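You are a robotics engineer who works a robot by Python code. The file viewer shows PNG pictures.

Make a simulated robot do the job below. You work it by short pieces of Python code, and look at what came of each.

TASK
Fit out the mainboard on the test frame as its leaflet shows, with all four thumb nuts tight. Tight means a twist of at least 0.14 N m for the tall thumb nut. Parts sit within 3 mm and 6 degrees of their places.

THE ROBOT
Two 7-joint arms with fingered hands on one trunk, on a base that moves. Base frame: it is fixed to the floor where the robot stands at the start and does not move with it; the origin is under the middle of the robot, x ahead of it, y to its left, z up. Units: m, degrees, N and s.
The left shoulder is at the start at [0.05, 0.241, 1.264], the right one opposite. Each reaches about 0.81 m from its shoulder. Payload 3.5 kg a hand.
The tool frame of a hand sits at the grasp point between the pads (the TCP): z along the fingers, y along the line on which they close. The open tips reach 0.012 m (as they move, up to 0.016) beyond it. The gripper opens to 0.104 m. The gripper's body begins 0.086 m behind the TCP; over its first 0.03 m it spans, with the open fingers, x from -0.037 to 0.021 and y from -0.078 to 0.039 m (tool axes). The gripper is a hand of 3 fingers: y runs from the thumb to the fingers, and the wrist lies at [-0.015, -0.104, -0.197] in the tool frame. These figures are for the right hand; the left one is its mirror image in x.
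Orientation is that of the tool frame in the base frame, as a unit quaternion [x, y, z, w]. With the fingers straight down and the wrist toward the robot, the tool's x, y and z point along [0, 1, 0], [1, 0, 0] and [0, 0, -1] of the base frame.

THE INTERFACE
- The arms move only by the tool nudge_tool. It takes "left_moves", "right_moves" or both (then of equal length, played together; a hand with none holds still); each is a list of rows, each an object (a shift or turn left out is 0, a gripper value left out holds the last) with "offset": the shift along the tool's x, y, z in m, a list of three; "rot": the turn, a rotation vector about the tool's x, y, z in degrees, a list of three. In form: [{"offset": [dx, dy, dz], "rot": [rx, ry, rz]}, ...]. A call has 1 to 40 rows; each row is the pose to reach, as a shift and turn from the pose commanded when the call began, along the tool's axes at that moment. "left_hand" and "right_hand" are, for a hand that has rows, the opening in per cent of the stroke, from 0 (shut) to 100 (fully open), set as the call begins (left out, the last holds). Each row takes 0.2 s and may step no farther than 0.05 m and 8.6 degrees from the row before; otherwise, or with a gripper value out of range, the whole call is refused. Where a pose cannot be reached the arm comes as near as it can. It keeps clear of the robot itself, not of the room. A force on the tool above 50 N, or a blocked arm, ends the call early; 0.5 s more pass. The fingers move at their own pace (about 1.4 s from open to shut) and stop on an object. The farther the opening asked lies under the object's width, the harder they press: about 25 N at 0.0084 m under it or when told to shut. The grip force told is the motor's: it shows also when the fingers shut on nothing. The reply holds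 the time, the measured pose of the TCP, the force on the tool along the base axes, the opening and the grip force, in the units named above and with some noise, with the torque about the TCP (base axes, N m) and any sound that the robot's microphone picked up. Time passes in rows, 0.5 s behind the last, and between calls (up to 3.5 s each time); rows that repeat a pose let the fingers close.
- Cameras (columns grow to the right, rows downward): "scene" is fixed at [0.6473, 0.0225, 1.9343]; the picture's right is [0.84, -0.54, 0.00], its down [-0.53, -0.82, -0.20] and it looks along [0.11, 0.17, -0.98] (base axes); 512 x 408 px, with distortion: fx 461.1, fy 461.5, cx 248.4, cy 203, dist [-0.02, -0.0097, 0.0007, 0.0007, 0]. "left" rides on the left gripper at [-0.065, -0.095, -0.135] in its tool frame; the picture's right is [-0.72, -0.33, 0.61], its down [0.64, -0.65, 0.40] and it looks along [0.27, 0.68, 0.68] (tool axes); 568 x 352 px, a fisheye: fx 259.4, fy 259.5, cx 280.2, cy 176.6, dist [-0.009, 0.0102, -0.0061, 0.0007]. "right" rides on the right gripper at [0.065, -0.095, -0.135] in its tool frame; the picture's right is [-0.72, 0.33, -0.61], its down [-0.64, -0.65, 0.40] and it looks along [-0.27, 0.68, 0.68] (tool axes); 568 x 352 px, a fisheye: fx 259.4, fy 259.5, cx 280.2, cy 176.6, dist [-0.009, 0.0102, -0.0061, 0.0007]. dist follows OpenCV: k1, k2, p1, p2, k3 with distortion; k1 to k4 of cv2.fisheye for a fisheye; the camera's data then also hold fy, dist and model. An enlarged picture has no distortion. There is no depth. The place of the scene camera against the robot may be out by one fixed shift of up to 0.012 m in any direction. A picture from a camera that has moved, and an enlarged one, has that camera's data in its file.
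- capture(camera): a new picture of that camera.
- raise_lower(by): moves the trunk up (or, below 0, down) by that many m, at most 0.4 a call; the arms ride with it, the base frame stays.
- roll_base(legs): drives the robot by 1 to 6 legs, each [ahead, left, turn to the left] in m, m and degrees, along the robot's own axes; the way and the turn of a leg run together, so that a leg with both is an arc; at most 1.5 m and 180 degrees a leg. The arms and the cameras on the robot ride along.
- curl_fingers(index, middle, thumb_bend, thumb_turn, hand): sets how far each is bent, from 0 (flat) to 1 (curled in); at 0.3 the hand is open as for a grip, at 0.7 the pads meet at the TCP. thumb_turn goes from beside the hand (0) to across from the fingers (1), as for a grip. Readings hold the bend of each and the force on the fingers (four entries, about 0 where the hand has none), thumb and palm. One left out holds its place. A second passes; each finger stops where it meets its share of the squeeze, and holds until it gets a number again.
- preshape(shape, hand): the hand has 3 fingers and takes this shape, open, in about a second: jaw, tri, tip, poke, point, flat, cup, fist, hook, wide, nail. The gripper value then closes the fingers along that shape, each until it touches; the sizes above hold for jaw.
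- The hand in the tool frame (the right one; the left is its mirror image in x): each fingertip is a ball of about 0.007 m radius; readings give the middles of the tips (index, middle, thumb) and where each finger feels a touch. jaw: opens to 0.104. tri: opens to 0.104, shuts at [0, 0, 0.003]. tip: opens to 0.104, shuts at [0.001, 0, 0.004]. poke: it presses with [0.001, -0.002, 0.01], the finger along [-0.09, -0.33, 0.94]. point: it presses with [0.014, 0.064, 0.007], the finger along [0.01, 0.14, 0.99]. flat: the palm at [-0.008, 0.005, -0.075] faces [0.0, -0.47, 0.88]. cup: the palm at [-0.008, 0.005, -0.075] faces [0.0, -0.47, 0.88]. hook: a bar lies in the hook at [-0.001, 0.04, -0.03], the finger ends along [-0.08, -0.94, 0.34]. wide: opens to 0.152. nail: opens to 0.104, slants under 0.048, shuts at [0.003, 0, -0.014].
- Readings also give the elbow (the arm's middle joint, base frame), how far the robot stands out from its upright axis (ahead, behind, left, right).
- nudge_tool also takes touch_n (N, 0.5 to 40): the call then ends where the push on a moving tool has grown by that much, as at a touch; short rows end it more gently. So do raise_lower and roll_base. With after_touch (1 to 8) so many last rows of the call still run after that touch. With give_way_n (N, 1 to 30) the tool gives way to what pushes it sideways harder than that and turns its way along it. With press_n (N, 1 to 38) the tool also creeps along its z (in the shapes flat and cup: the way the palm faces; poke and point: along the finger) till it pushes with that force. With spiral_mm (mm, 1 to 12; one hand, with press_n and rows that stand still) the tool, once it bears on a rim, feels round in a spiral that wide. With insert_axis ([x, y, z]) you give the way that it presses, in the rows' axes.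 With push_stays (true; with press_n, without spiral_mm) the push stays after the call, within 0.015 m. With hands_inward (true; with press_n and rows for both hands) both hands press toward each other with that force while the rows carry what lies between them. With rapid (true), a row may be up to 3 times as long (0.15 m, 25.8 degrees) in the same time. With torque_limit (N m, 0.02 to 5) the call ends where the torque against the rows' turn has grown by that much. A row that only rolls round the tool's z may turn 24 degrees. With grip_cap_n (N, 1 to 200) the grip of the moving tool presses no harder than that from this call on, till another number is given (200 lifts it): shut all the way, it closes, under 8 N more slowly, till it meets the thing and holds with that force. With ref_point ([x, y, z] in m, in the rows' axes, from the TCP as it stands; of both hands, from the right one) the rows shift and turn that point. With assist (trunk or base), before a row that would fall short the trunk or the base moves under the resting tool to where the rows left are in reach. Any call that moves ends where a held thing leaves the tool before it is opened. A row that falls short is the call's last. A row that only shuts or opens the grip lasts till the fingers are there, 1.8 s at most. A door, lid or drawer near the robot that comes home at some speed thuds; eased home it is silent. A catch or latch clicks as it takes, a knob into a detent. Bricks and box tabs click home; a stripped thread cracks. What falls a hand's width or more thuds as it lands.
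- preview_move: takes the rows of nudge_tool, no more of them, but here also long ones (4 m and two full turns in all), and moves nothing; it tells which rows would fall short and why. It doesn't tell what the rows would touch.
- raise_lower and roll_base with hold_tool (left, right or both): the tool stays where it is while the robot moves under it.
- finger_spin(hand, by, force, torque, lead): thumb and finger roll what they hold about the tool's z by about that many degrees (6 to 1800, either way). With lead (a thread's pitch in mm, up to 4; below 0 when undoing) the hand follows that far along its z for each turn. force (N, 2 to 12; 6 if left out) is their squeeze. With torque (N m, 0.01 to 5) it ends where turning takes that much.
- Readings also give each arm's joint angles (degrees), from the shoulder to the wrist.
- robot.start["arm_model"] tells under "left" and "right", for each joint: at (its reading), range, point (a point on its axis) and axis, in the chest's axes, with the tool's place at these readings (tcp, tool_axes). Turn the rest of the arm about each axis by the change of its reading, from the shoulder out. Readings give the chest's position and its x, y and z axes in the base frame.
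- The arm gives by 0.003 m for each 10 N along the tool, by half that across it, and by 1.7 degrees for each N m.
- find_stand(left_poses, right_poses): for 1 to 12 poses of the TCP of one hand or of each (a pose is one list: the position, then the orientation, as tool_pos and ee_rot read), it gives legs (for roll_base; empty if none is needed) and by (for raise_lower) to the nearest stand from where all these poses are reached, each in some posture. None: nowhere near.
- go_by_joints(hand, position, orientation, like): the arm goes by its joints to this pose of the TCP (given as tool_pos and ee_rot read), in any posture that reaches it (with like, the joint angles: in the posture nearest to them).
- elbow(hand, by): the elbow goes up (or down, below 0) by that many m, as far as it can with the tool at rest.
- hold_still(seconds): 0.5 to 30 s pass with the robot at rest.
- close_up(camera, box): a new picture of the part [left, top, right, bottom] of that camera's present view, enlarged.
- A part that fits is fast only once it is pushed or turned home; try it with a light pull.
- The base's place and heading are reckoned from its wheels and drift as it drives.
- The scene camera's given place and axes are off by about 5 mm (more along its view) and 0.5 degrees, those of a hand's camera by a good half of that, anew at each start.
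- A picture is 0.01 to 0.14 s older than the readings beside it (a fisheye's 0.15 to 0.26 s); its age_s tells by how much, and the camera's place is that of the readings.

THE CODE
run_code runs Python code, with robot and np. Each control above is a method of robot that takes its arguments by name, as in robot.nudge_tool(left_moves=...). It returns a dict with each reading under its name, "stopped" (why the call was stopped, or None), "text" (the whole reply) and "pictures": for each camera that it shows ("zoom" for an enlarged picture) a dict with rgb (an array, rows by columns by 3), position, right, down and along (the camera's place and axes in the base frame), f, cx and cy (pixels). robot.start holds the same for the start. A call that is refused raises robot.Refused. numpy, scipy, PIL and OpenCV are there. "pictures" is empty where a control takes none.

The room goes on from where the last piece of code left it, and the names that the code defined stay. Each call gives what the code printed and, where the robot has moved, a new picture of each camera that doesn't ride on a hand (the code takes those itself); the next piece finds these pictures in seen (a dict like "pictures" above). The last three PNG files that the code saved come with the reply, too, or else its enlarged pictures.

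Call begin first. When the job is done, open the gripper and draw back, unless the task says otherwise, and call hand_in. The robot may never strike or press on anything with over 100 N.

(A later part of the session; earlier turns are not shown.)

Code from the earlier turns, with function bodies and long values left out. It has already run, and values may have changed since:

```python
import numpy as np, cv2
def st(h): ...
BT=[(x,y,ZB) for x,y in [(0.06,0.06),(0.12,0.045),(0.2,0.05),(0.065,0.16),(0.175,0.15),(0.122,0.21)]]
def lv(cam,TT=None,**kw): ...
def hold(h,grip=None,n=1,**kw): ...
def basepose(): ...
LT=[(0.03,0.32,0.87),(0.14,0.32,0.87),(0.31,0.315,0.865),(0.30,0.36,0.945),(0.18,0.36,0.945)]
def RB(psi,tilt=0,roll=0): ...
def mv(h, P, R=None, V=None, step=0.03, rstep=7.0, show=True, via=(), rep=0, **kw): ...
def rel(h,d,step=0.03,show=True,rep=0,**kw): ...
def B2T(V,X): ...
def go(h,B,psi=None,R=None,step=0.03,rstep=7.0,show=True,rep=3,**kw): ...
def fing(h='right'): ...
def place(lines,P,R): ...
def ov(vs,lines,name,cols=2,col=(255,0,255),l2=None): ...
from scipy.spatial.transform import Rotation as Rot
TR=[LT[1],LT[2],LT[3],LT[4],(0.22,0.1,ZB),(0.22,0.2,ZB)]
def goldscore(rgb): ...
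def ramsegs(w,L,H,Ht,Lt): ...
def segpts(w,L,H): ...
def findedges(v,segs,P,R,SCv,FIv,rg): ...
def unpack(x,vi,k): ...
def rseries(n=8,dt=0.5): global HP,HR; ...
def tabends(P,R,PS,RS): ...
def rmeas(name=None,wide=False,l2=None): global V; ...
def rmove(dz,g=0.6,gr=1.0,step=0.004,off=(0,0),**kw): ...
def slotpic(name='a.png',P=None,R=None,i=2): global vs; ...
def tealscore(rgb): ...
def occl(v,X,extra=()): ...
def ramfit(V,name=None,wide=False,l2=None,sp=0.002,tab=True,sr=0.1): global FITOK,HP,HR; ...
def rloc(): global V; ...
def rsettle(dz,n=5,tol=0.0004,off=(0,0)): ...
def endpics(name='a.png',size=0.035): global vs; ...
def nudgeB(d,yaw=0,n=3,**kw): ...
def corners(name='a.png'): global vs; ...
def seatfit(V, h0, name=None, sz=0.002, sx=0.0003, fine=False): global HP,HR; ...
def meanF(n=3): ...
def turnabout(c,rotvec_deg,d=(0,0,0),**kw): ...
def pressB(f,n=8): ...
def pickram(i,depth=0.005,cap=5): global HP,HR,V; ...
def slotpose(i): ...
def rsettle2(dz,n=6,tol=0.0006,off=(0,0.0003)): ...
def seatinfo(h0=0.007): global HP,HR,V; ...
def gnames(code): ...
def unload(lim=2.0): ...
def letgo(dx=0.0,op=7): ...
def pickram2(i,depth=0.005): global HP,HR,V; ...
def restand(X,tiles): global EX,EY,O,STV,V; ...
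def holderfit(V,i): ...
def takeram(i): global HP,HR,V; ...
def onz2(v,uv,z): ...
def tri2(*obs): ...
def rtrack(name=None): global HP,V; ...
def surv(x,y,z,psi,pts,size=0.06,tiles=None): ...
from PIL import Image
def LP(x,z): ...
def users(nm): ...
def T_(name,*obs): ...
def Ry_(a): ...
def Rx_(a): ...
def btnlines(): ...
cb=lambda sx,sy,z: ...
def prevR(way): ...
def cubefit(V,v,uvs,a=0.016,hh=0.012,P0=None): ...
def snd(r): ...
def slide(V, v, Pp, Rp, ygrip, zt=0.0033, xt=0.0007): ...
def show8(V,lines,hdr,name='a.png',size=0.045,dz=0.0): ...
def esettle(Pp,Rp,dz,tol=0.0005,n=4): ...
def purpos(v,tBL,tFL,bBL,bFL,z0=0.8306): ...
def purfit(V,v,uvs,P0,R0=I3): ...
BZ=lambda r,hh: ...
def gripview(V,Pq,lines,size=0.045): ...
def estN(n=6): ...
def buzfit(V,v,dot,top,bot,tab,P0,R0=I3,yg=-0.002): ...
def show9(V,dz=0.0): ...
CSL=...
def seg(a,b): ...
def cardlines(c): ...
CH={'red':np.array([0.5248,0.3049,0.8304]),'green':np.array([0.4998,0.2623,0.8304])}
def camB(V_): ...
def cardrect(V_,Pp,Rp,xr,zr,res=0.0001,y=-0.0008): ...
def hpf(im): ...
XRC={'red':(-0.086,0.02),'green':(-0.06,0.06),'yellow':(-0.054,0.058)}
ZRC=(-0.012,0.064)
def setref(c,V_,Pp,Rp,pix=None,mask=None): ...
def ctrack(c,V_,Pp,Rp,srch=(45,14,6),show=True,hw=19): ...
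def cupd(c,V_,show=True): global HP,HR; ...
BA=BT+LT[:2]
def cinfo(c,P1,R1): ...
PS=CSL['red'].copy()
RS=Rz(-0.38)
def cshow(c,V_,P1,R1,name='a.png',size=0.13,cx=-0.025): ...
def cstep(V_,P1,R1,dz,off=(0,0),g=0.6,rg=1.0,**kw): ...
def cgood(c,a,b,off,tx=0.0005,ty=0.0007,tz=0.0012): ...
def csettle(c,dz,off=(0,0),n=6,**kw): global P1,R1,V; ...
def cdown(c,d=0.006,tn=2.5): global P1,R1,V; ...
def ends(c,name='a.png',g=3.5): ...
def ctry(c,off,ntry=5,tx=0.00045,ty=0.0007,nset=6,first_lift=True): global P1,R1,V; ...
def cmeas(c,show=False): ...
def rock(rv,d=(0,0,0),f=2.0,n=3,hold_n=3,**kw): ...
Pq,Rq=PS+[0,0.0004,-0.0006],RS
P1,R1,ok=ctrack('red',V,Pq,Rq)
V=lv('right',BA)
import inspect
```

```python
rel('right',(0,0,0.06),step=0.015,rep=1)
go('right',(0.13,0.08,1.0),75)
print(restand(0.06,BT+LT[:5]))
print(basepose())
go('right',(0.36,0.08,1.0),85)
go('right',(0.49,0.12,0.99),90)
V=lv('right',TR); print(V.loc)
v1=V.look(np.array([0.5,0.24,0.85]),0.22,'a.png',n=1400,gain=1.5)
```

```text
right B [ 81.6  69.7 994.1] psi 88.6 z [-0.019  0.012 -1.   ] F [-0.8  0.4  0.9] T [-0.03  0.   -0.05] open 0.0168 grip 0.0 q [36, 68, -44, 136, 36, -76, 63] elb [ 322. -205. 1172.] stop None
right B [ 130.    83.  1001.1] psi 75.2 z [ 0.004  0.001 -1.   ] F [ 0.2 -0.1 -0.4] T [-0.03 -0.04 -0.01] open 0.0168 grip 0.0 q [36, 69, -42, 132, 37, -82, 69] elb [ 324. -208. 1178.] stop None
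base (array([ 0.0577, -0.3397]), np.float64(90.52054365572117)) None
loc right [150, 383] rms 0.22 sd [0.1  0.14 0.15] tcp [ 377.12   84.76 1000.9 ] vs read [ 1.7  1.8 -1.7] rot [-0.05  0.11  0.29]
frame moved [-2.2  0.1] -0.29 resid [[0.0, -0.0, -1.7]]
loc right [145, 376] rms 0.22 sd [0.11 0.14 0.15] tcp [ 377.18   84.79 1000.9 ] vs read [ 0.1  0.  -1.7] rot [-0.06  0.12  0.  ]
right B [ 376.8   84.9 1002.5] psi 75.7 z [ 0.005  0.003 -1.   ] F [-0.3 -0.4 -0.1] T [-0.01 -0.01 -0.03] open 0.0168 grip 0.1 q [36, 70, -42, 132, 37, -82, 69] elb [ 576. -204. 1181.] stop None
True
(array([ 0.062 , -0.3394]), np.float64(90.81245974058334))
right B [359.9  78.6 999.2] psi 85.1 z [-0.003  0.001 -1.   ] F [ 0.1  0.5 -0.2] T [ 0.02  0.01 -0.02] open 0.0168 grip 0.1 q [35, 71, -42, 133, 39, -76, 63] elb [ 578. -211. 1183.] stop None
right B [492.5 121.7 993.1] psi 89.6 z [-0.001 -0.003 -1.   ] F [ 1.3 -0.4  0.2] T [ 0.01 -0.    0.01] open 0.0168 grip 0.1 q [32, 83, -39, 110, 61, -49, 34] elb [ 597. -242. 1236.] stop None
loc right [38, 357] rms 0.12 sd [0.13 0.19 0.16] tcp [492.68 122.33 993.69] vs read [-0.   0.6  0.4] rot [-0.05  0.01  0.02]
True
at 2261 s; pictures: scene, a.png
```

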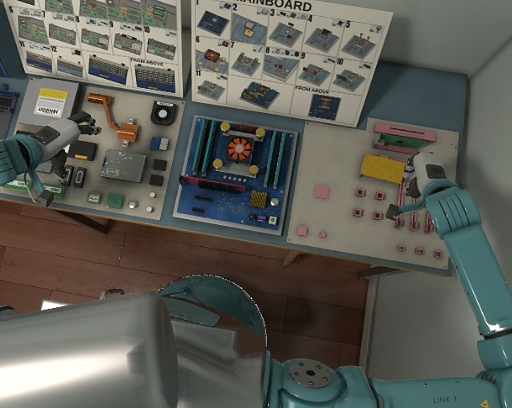

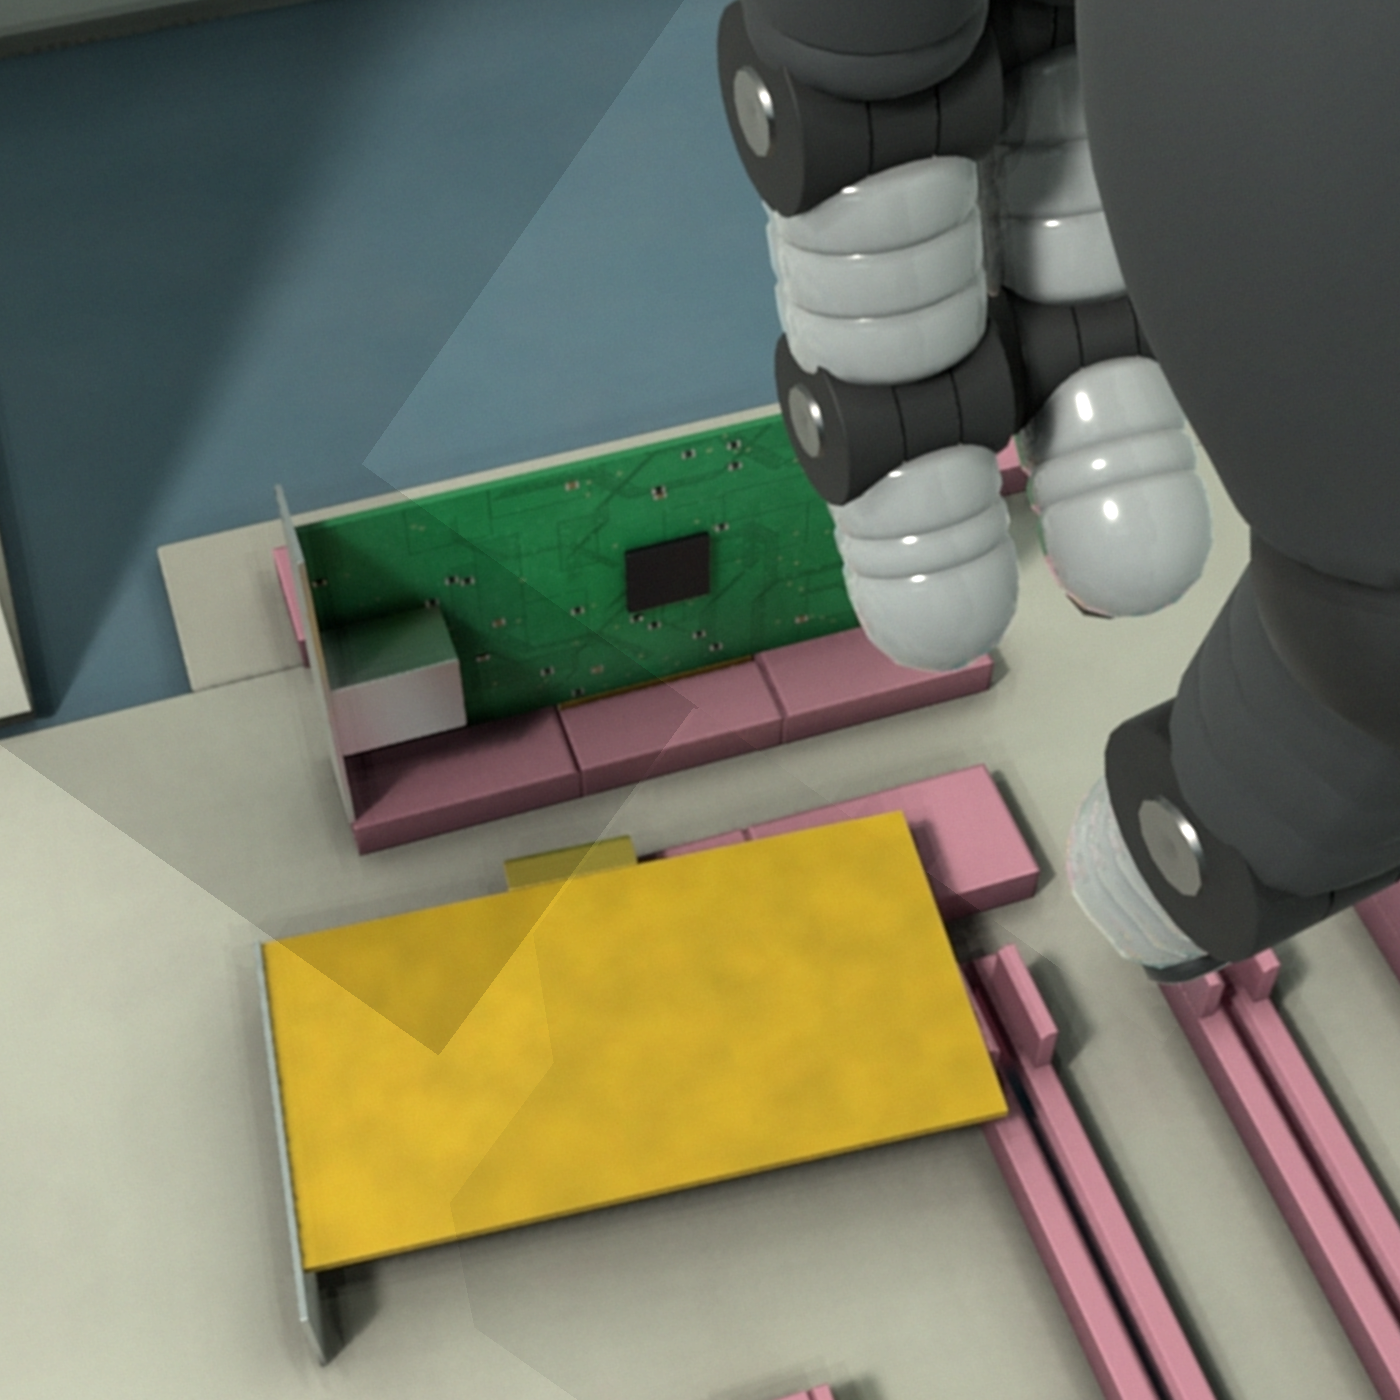

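```python
hold('right',40,2,grip_cap_n=5)
c='green'
GV=[]
for P_ in [(0.53,0.17,0.96),(0.56,0.24,0.935),(0.4975,0.2623,0.912)]:
    go('right',P_,90,step=0.02)
    V=lv('right',TR); print(V.loc)
    for xx in (-0.04,0,0.04):
        V.look(CH[c]+[xx,0,0.028],0.07,None,n=700)
    GV.append(V)
vs_=[V_.look(CH[c]+[0,0,0.028],0.14,None,n=900,gain=1.6) for V_ in GV]
ov(vs_,place(cardlines(c),CH[c],np.eye(3)),'a.png',cols=2)
```

```text
right B [528.4 170.5 957.2] psi 90.1 z [ 0.005 -0.002 -1.   ] F [-0.5  1.1 -0.2] T [ 0.02 -0.04 -0.03] open 0.0405 grip 0.0 q [37, 72, -40, 91, 63, -48, 18] elb [ 581. -207. 1193.] stop None
loc right [12, 327] rms 0.13 sd [0.1  0.19 0.18] tcp [528.68 170.44 956.85] vs read [-0.2  0.1 -0.1] rot [-0.04 -0.08 -0.06]
True
right B [560.8 239.4 932.8] psi 90.2 z [-0.001  0.004 -1.   ] F [-0.9  0.1 -0.3] T [-0.01  0.02 -0.02] open 0.0405 grip 0.0 q [49, 56, -40, 62, 67, -50, -4] elb [ 538. -142. 1159.] stop None
loc right [0, 87] rms 0.08 sd [0.34 0.43 0.41] tcp [560.67 239.06 932.35] vs read [ 0.3 -0.3 -0.7] rot [-0.06 -0.01 -0.01]
True
right B [493.8 262.5 913.4] psi 90.2 z [-0.001  0.004 -1.   ] F [-0.7  0.3 -0.3] T [-0.01 -0.01 -0.03] open 0.0405 grip 0.0 q [51, 49, -46, 64, 58, -49, 8] elb [ 513. -120. 1144.] stop None
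loc right [0, 70] rms 0.07 sd [0.37 0.4  0.34] tcp [494.3  263.09 913.45] vs read [ 0.   0.5 -0.5] rot [-0.02 -0.03 -0.06]
True
at 2267 s; pictures: scene, a.png
```

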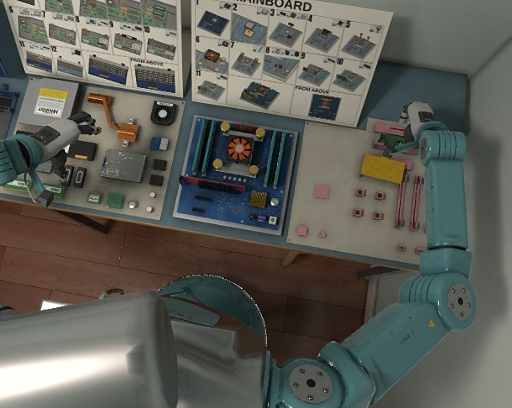

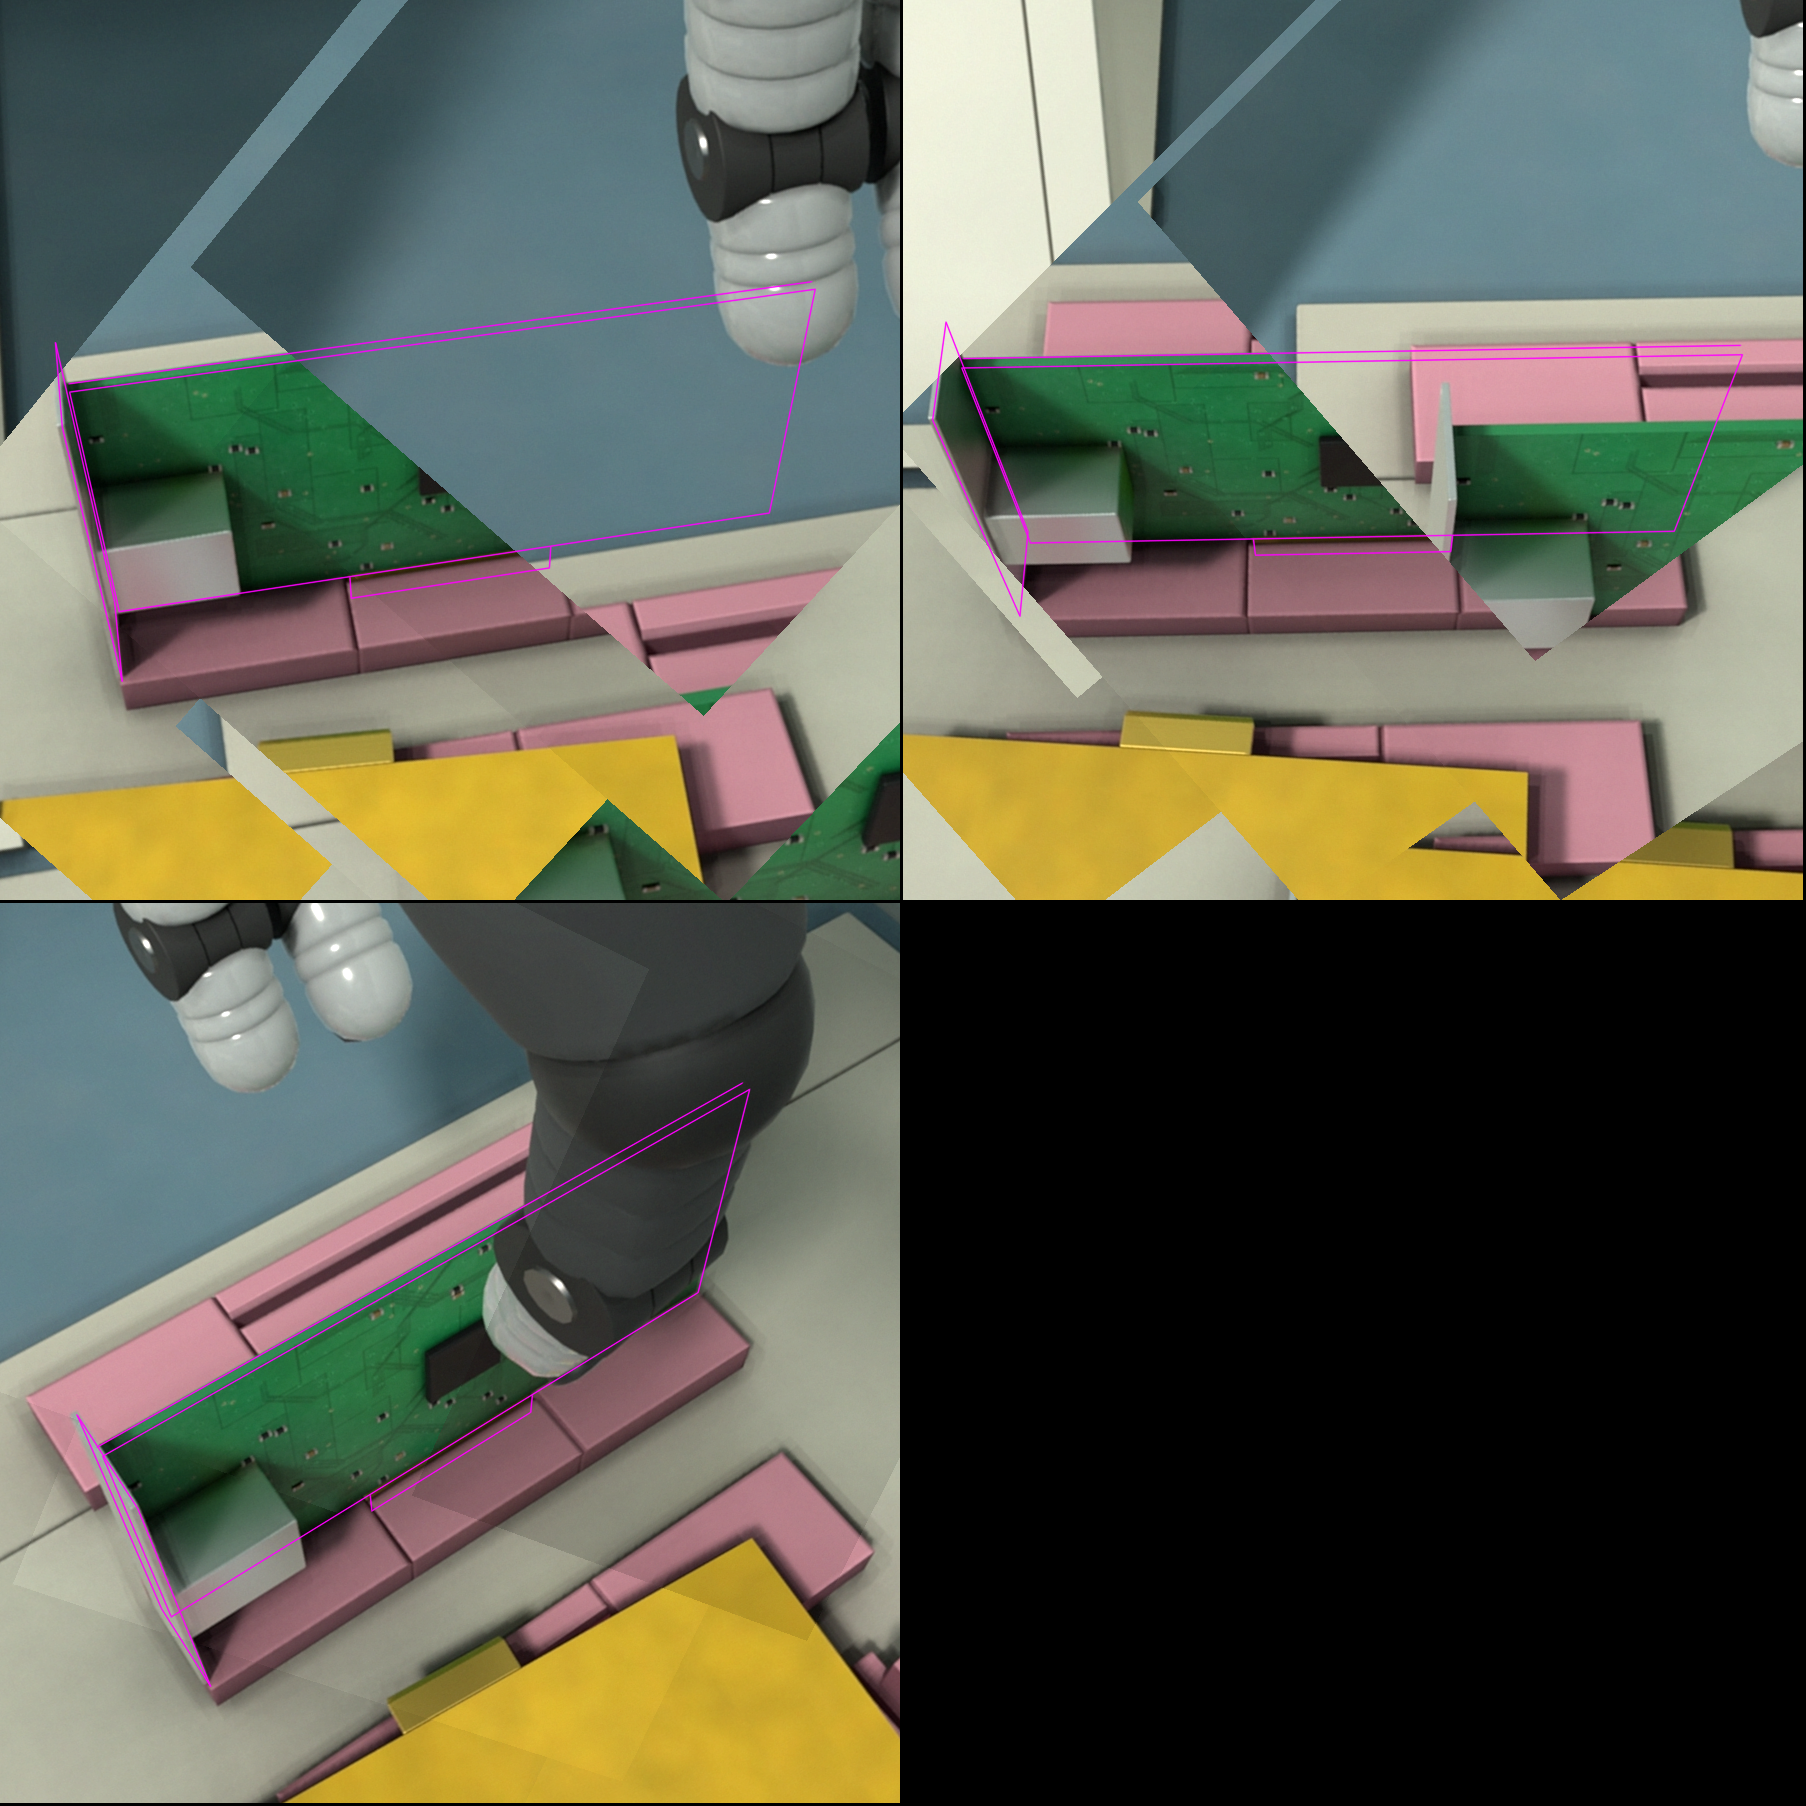

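```python
print([(k,type(v_).__name__,len(v_) if hasattr(v_,'__len__') else '') for k,v_ in GV[0].__dict__.items()])
print([(k,len(v_)) for k,v_ in GV[2].__dict__.items() if isinstance(v_,list)])
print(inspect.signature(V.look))
for V_ in GV:
    for k,v_ in V_.__dict__.items():
        if isinstance(v_,list) and len(v_) and isinstance(v_[0],dict): print(k,[np.round(t_['position'],3).tolist() for t_ in v_] if 'position' in v_[0] else list(v_[0].keys()))
im=cardrect(GV[2],CH[c],np.eye(3),XRC[c],ZRC)
Image.fromarray(np.clip(im*1.8,0,255).astype(np.uint8)).save('a.png')
```

```text
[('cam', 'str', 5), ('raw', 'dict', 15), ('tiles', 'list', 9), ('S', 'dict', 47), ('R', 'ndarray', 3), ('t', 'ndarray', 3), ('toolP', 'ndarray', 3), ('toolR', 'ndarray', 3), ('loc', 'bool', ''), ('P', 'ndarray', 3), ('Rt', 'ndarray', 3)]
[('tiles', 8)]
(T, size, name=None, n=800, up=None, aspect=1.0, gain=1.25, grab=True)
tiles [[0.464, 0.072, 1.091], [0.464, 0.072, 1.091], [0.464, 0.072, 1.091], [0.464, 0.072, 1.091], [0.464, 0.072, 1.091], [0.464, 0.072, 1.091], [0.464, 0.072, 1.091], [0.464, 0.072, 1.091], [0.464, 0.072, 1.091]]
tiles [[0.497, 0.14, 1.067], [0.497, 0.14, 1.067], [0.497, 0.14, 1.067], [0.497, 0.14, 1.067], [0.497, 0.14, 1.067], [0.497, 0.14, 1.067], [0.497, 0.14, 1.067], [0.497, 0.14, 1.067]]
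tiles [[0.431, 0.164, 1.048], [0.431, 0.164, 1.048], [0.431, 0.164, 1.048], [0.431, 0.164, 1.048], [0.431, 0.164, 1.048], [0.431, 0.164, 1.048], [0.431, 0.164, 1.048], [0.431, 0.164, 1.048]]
at 2267 s; pictures: a.png
```

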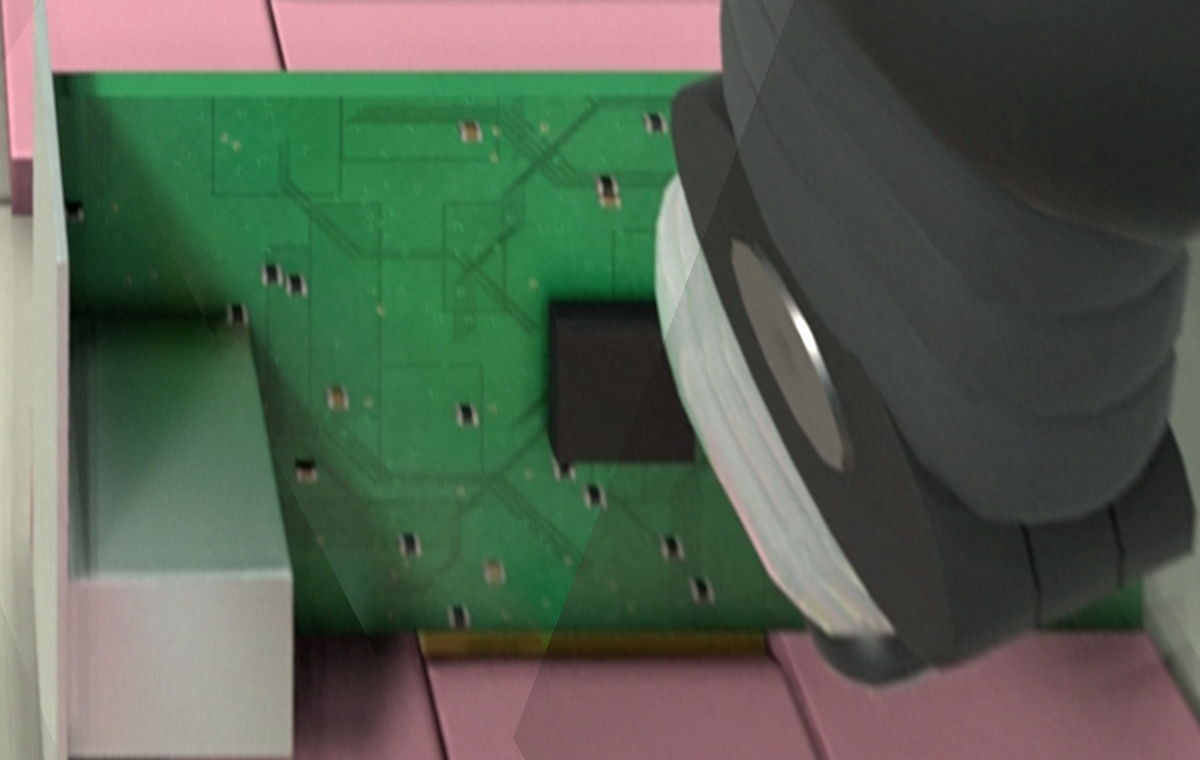

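```python
GV[0].tiles=GV[0].tiles[:-1]; GV[1].tiles=GV[1].tiles[:-1]
def rectshow(V_,P_,R_,c,g=1.8):
    im=np.clip(cardrect(V_,P_,R_,XRC[c],ZRC)*g,0,255).astype(np.uint8).copy()
    x0=XRC[c][0]*1000
    xl,xr,tb={'green':(-55,55,17),'yellow':(-48.2,51.8,10)}[c]
    for xx in (xl,-tb,tb,xr):
        u_=int(round((xx-x0)*10))
        for v_ in range(0,im.shape[0],8): im[v_:v_+2,u_]=(255,0,255)
    for zz in (54,0,-6):
        v_=int(round((64-zz)*10))
        for u_ in range(0,im.shape[1],8): im[v_,u_:u_+2]=(255,0,255)
    return im
Image.fromarray(np.vstack([rectshow(V_,CH[c],np.eye(3),c) for V_ in GV])).save('a.png')
```

```text
at 2267 s; pictures: none, as the robot has not moved
```

View a.png

```text
The path a.png is not an absolute path, it should start with `/`. Maybe you meant /a.png?
```

```python
import os
print(os.getcwd(), os.path.getsize('a.png'))
im_=np.vstack([rectshow(V_,CH[c],np.eye(3),c) for V_ in GV]); print(im_.shape)
Image.fromarray(im_[:1520]).save('b.png')
Image.fromarray(im_[1520:]).save('c.png')
```

```text
/workdir/runs/start0 2032675
(2280, 1200, 3)
at 2267 s; pictures: b.png, c.png
```

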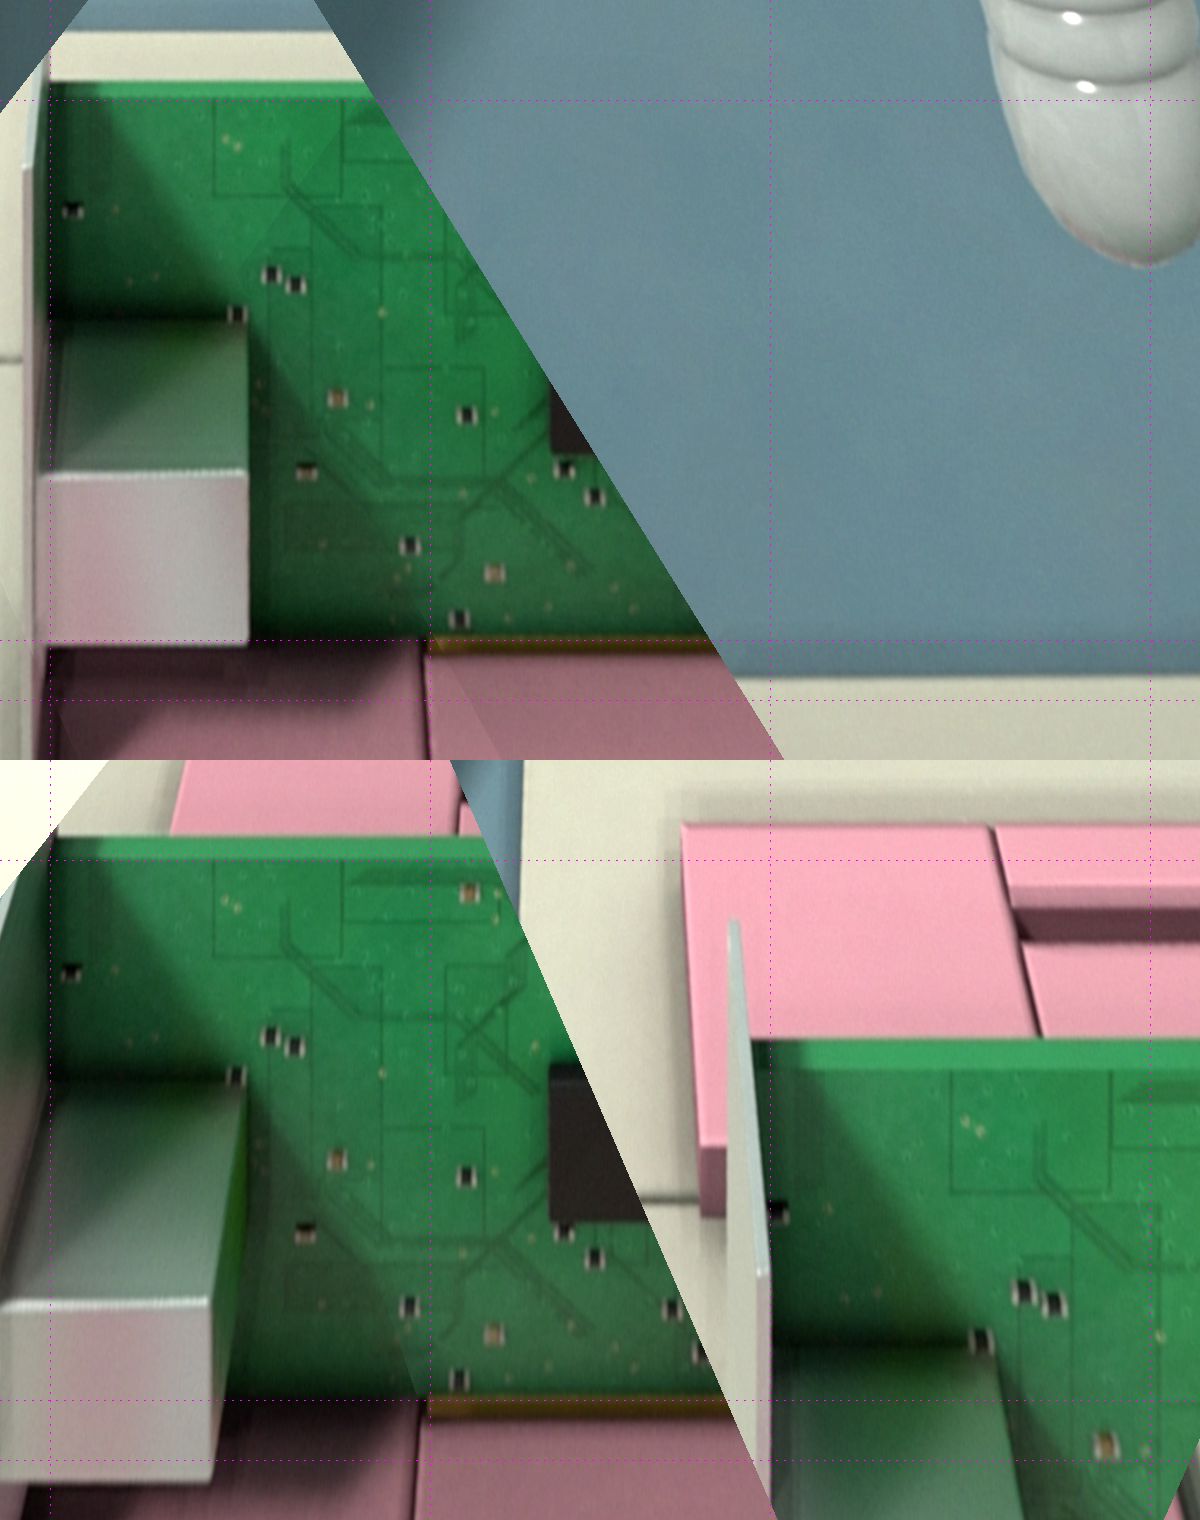

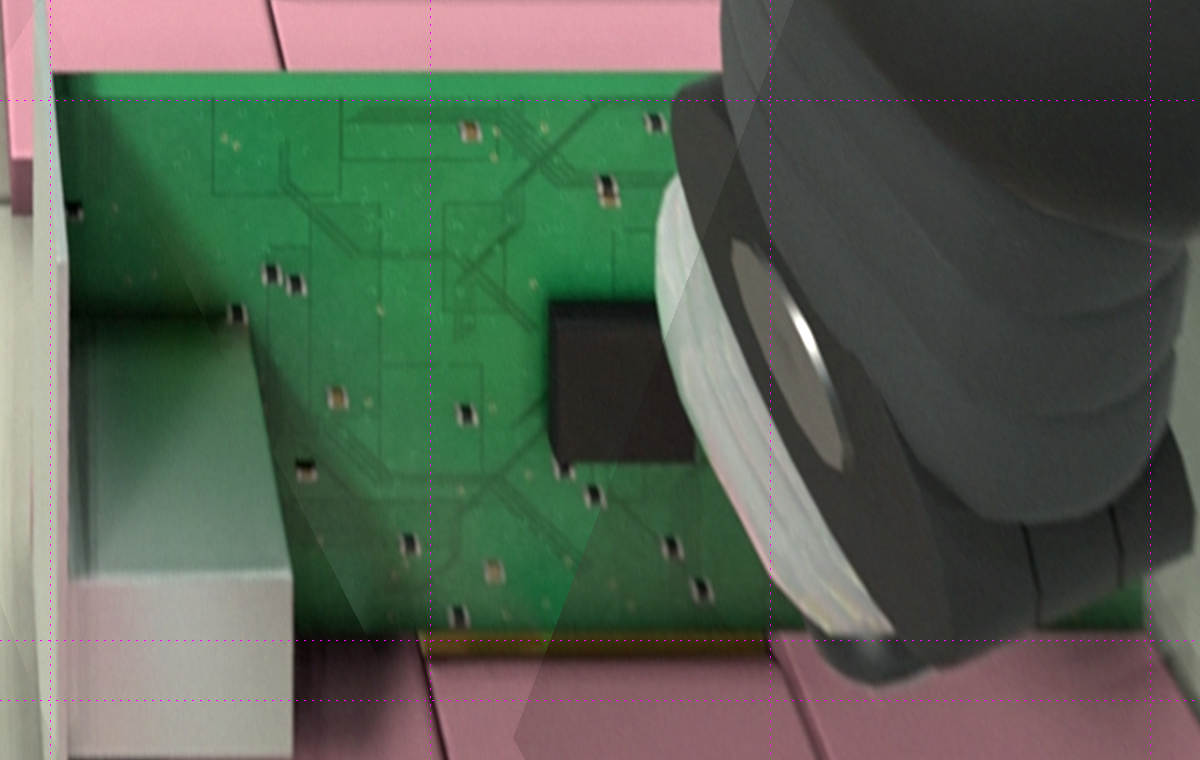

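```python
CH['green']=np.array([0.49965,0.26265,0.8304])
hold('right',2,6,grip_cap_n=5); fing()
hold('right',24,4); fing()
st('right')
```

```text
jaw open 0.002 grip 0.0 ff [0.1, 0.0, 0.0, 0.1, 0.0, 0.0] tips [[6.1, 7.8, 3.7], [-11.1, 8.3, 4.2], [0.8, -8.9, 2.9]] touch None
jaw open 0.0231 grip 0.1 ff [0.0, 0.0, 0.0, 0.0, 0.0, 0.1] tips [[6.2, 18.9, 3.1], [-10.3, 19.1, 3.4], [0.1, -20.8, 2.9]] touch None
right B [494.1 262.3 913.5] psi 90.2 z [-0.001  0.004 -1.   ] F [ 0.4  0.1 -0.3] T [-0.01 -0.01 -0.03] open 0.0231 grip 0.1 q [51, 49, -46, 64, 58, -49, 8] elb [ 513. -120. 1144.] stop None
at 2271 s; pictures: scene
```

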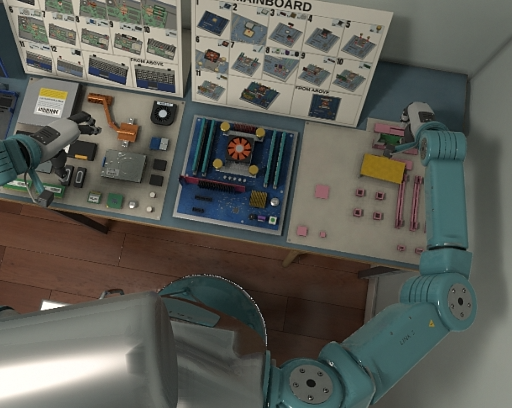

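```python
RG=Rx_(3)@RB(90); PG=np.array([0.4995,0.2629,0.8836])
V=lv('right',TR)
mv('right',PG+[0,0,0.016],RG,V,step=0.006,rep=3)
V=lv('right',TR)
mv('right',PG,RG,V,step=0.003,rep=3,touch_n=3)
V=lv('right',TR); print((V.P-PG)*1000, np.degrees(Rot.from_matrix(V.Rt@RG.T).as_rotvec()))
fing()
for xx in (-0.04,-0.01,0.02): V.look(CH[c]+[xx,0,0.028],0.07,None,n=700)
Image.fromarray(rectshow(V,CH[c],np.eye(3),c)).save('a.png')
v=V.look(CH[c]+[0,0,0.035],0.12,None,n=1100,gain=1.6); ov([v],place(cardlines(c),CH[c],np.eye(3)),'b.png',cols=1)
```

```text
loc right [0, 70] rms 0.07 sd [0.37 0.4  0.34] tcp [494.51 263.12 913.36] vs read [-0.1  0.8 -0.7] rot [-0.01 -0.02 -0.05]
right B [498.9 260.9 899.5] psi 89.8 z [-0.001  0.04  -0.999] F [-0.4  0.1  1. ] T [0.03 0.03 0.01] open 0.0231 grip 0.0 q [48, 50, -45, 64, 57, -44, 8] elb [ 517. -129. 1138.] stop None
loc right [0, 73] rms 0.06 sd [0.35 0.36 0.35] tcp [499.11 262.09 899.24] vs read [-0.2  0.6 -0.4] rot [-0.01 -0.06 -0.02]
right B [500.8 263.6 884.2] psi 89.7 z [-0.001  0.051 -0.999] F [-0.1  0.2  0.7] T [ 0.01 -0.02 -0.03] open 0.0231 grip 0.1 q [47, 48, -45, 62, 57, -42, 6] elb [ 512. -125. 1133.] stop None
loc right [0, 70] rms 0.07 sd [0.32 0.34 0.35] tcp [500.66 262.92 884.37] vs read [-0.4  0.1 -0.2] rot [ 0.01 -0.02 -0.03]
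[1.162  0.0226 0.7738] [ 0.0092  0.0364 -0.0882]
jaw open 0.0231 grip 0.1 ff [0.1, 0.0, 0.0, 0.0, 0.0, 0.0] tips [[6.2, 18.9, 3.1], [-10.3, 19.1, 3.4], [0.1, -20.8, 2.9]] touch None
at 2274 s; pictures: scene, a.png, b.png
```

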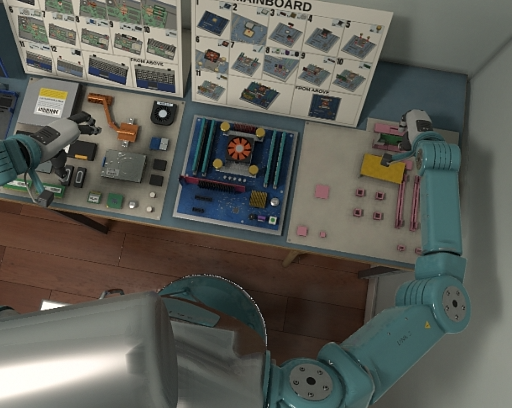

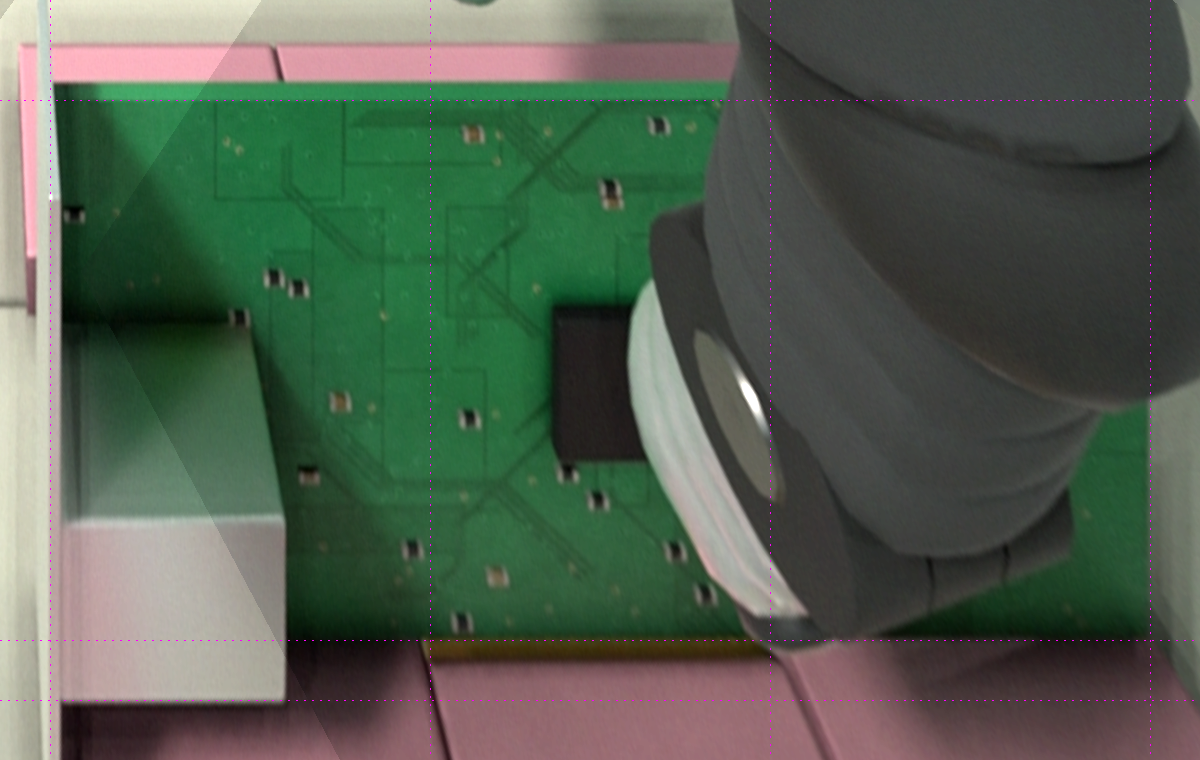

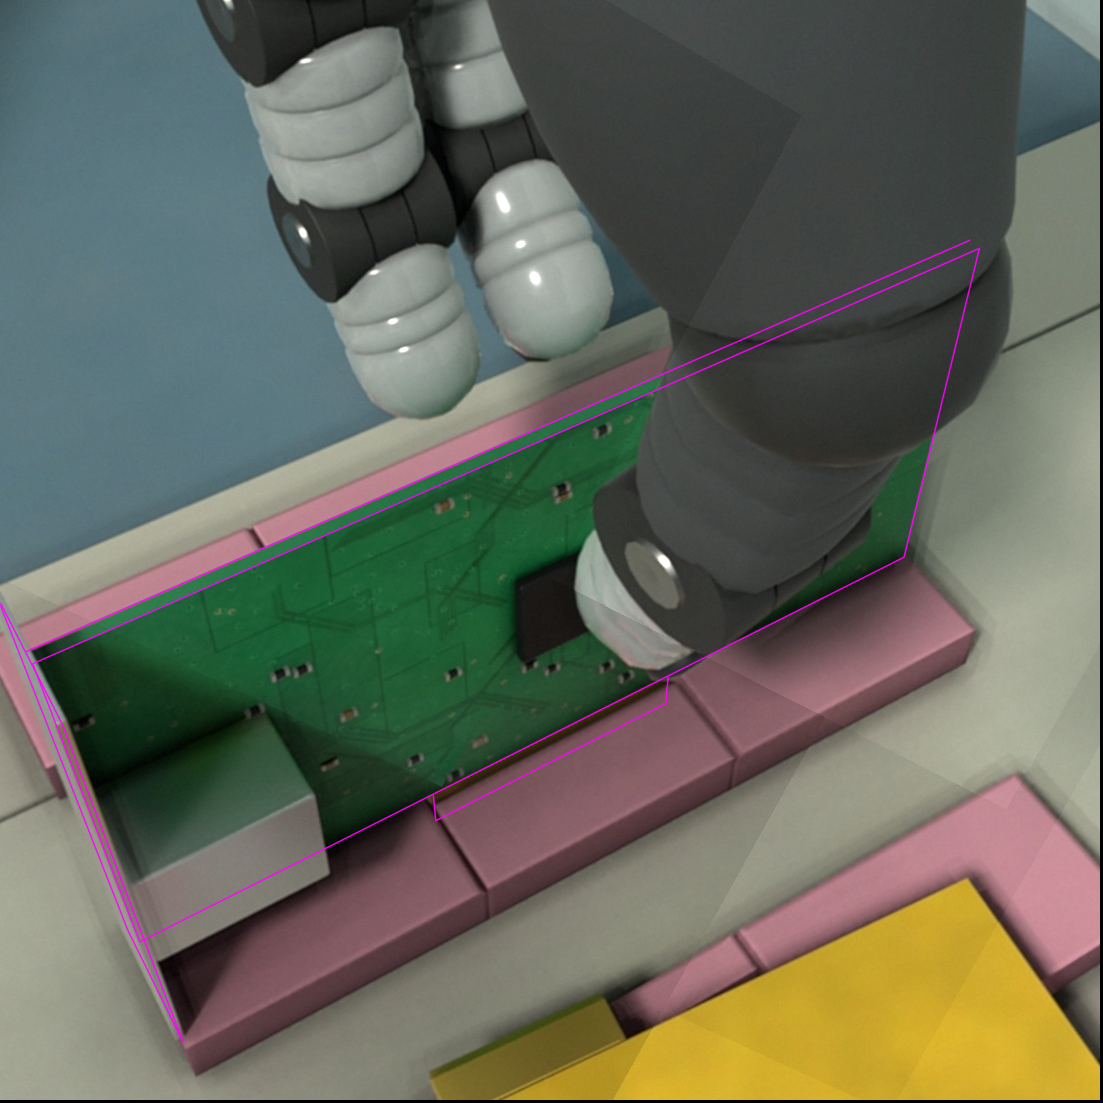

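```python
pix=[(473,134),(274,278),(298,289),(340,402),(470,419),(309,475),(412,550),(497,576),(462,616),(598,501),(232,146),(292,190),(362,255),(475,265),(611,194),(657,126),(384,316),(497,487),(535,290),(545,150),(225,195),(343,185),(450,310),(675,551)]
setref(c,V,CH[c],np.eye(3),pix)
HP=B2T(V,CH[c]); HR=V.Rt.T@np.eye(3)
print(ctrack(c,GV[2],CH[c],np.eye(3))[2])
nudgeB((-0.0005,0,-0.0007))
hold('right',0,8,grip_cap_n=7); fing(); st('right')
V=lv('right',TR)
HP=B2T(V,CH[c]); HR=V.Rt.T@np.eye(3)
P1,R1,ok=cupd(c,V); print('card',(P1-CH[c])*1000,np.degrees(Rot.from_matrix(R1).as_rotvec()),'HP',HP*1000)
v=V.look(P1+[0,0,0.035],0.12,None,n=1100,gain=1.6); ov([v],place(cardlines(c),P1,R1),'b.png',cols=1)
```

```text
track n 24 med 0.037 max 0.08 shift [-0.04 -0.06 -0.11] rot [0.06 0.08 0.  ] True
True
jaw open 0.0007 grip 7.4 ff [4.5, 1.2, 0.0, 0.1, 5.6, 0.1] tips [[6.7, 4.5, 3.8], [-10.9, 6.2, 3.5], [-0.1, -7.0, 2.2]] touch [[0.006, 0.0007, 0.0031], [-0.0108, 0.0006, 0.0023], [0.0006, -0.0028, 0.0028]]
right B [500.6 264.1 882.9] psi 89.7 z [-0.001  0.051 -0.999] F [-0.2  0.4  0.1] T [-0.03  0.02 -0.03] open 0.0007 grip 7.4 q [47, 48, -45, 61, 57, -42, 6] elb [ 510. -125. 1133.] stop None
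loc right [0, 70] rms 0.07 sd [0.32 0.34 0.35] tcp [500.53 263.34 883.16] vs read [ 0.1 -0.4 -0.4] rot [-0.02 -0.02 -0.02]
track n 21 med 0.023 max 0.08 shift [ 0.23 -0.17  0.46] rot [-0.   -0.39  1.65] True
card [ 0.2345 -0.1683  0.4614] [-0.0036 -0.3903  1.6469] HP [ 0.6175 -3.6343 52.1794]
at 2278 s; pictures: scene, b.png
```

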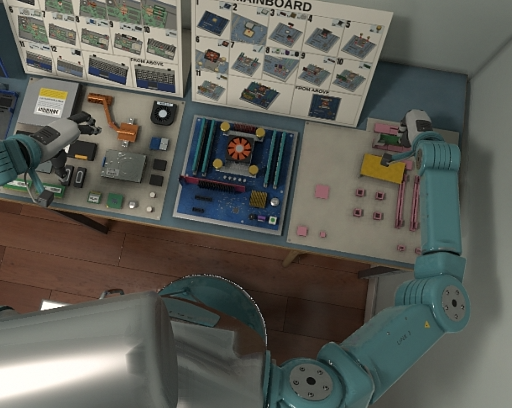

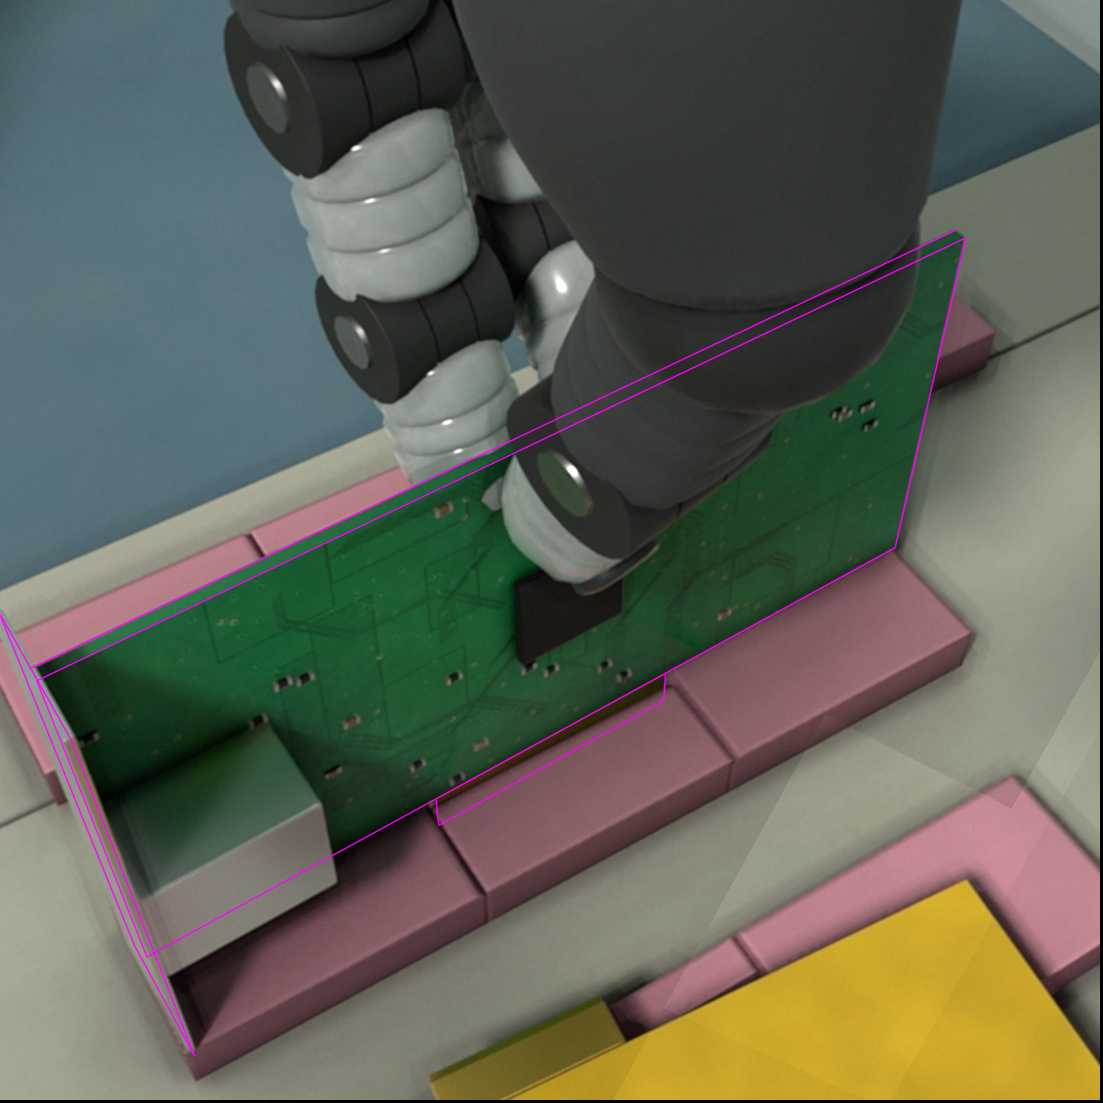

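```python
nudgeB((0,0,0),yaw=-1.5)
rel('right',(0,0,0.014),step=0.002,rep=1,touch_n=5); fing()
V=lv('right',TR); P1,R1,ok=cupd(c,V); print('card',(P1-CH[c])*1000,np.degrees(Rot.from_matrix(R1).as_rotvec()),'HP',HP*1000)
V.look(P1+[0.04,0,0.028],0.07,None,n=700)
Image.fromarray(rectshow(V,P1,R1,c)).save('a.png')
```

```text
right B [500.4 264.2 896.8] psi 88.4 z [ 0.001  0.054 -0.999] F [ 0.1  0.2 -0.4] T [-0.01  0.02  0.03] open 0.0 grip 7.0 q [48, 49, -44, 64, 55, -44, 10] elb [ 513. -130. 1136.] stop None
jaw open 0.0 grip 7.0 ff [4.1, 1.4, 0.0, 0.0, 5.6, 0.1] tips [[6.0, 5.3, 3.8], [-10.4, 5.9, 3.4], [0.7, -7.5, 3.1]] touch [[0.0067, -0.001, 0.0039], [-0.0112, -0.0006, 0.0035], [0.0015, -0.0029, 0.0034]]
loc right [0, 74] rms 0.06 sd [0.33 0.35 0.35] tcp [500.3  263.25 895.82] vs read [ 0.2 -0.5 -1.4] rot [-0.03 -0.05  0.  ]
track n 21 med 0.023 max 0.07 shift [ 1.82 -0.78 -0.54] rot [ 0.08 -2.43  1.51] True
card [ 1.8144 -1.0211 12.5757] [ 0.0719 -2.8368  1.7025] HP [-1.2221 -4.3926 52.6805]
at 2281 s; pictures: scene, a.png
```

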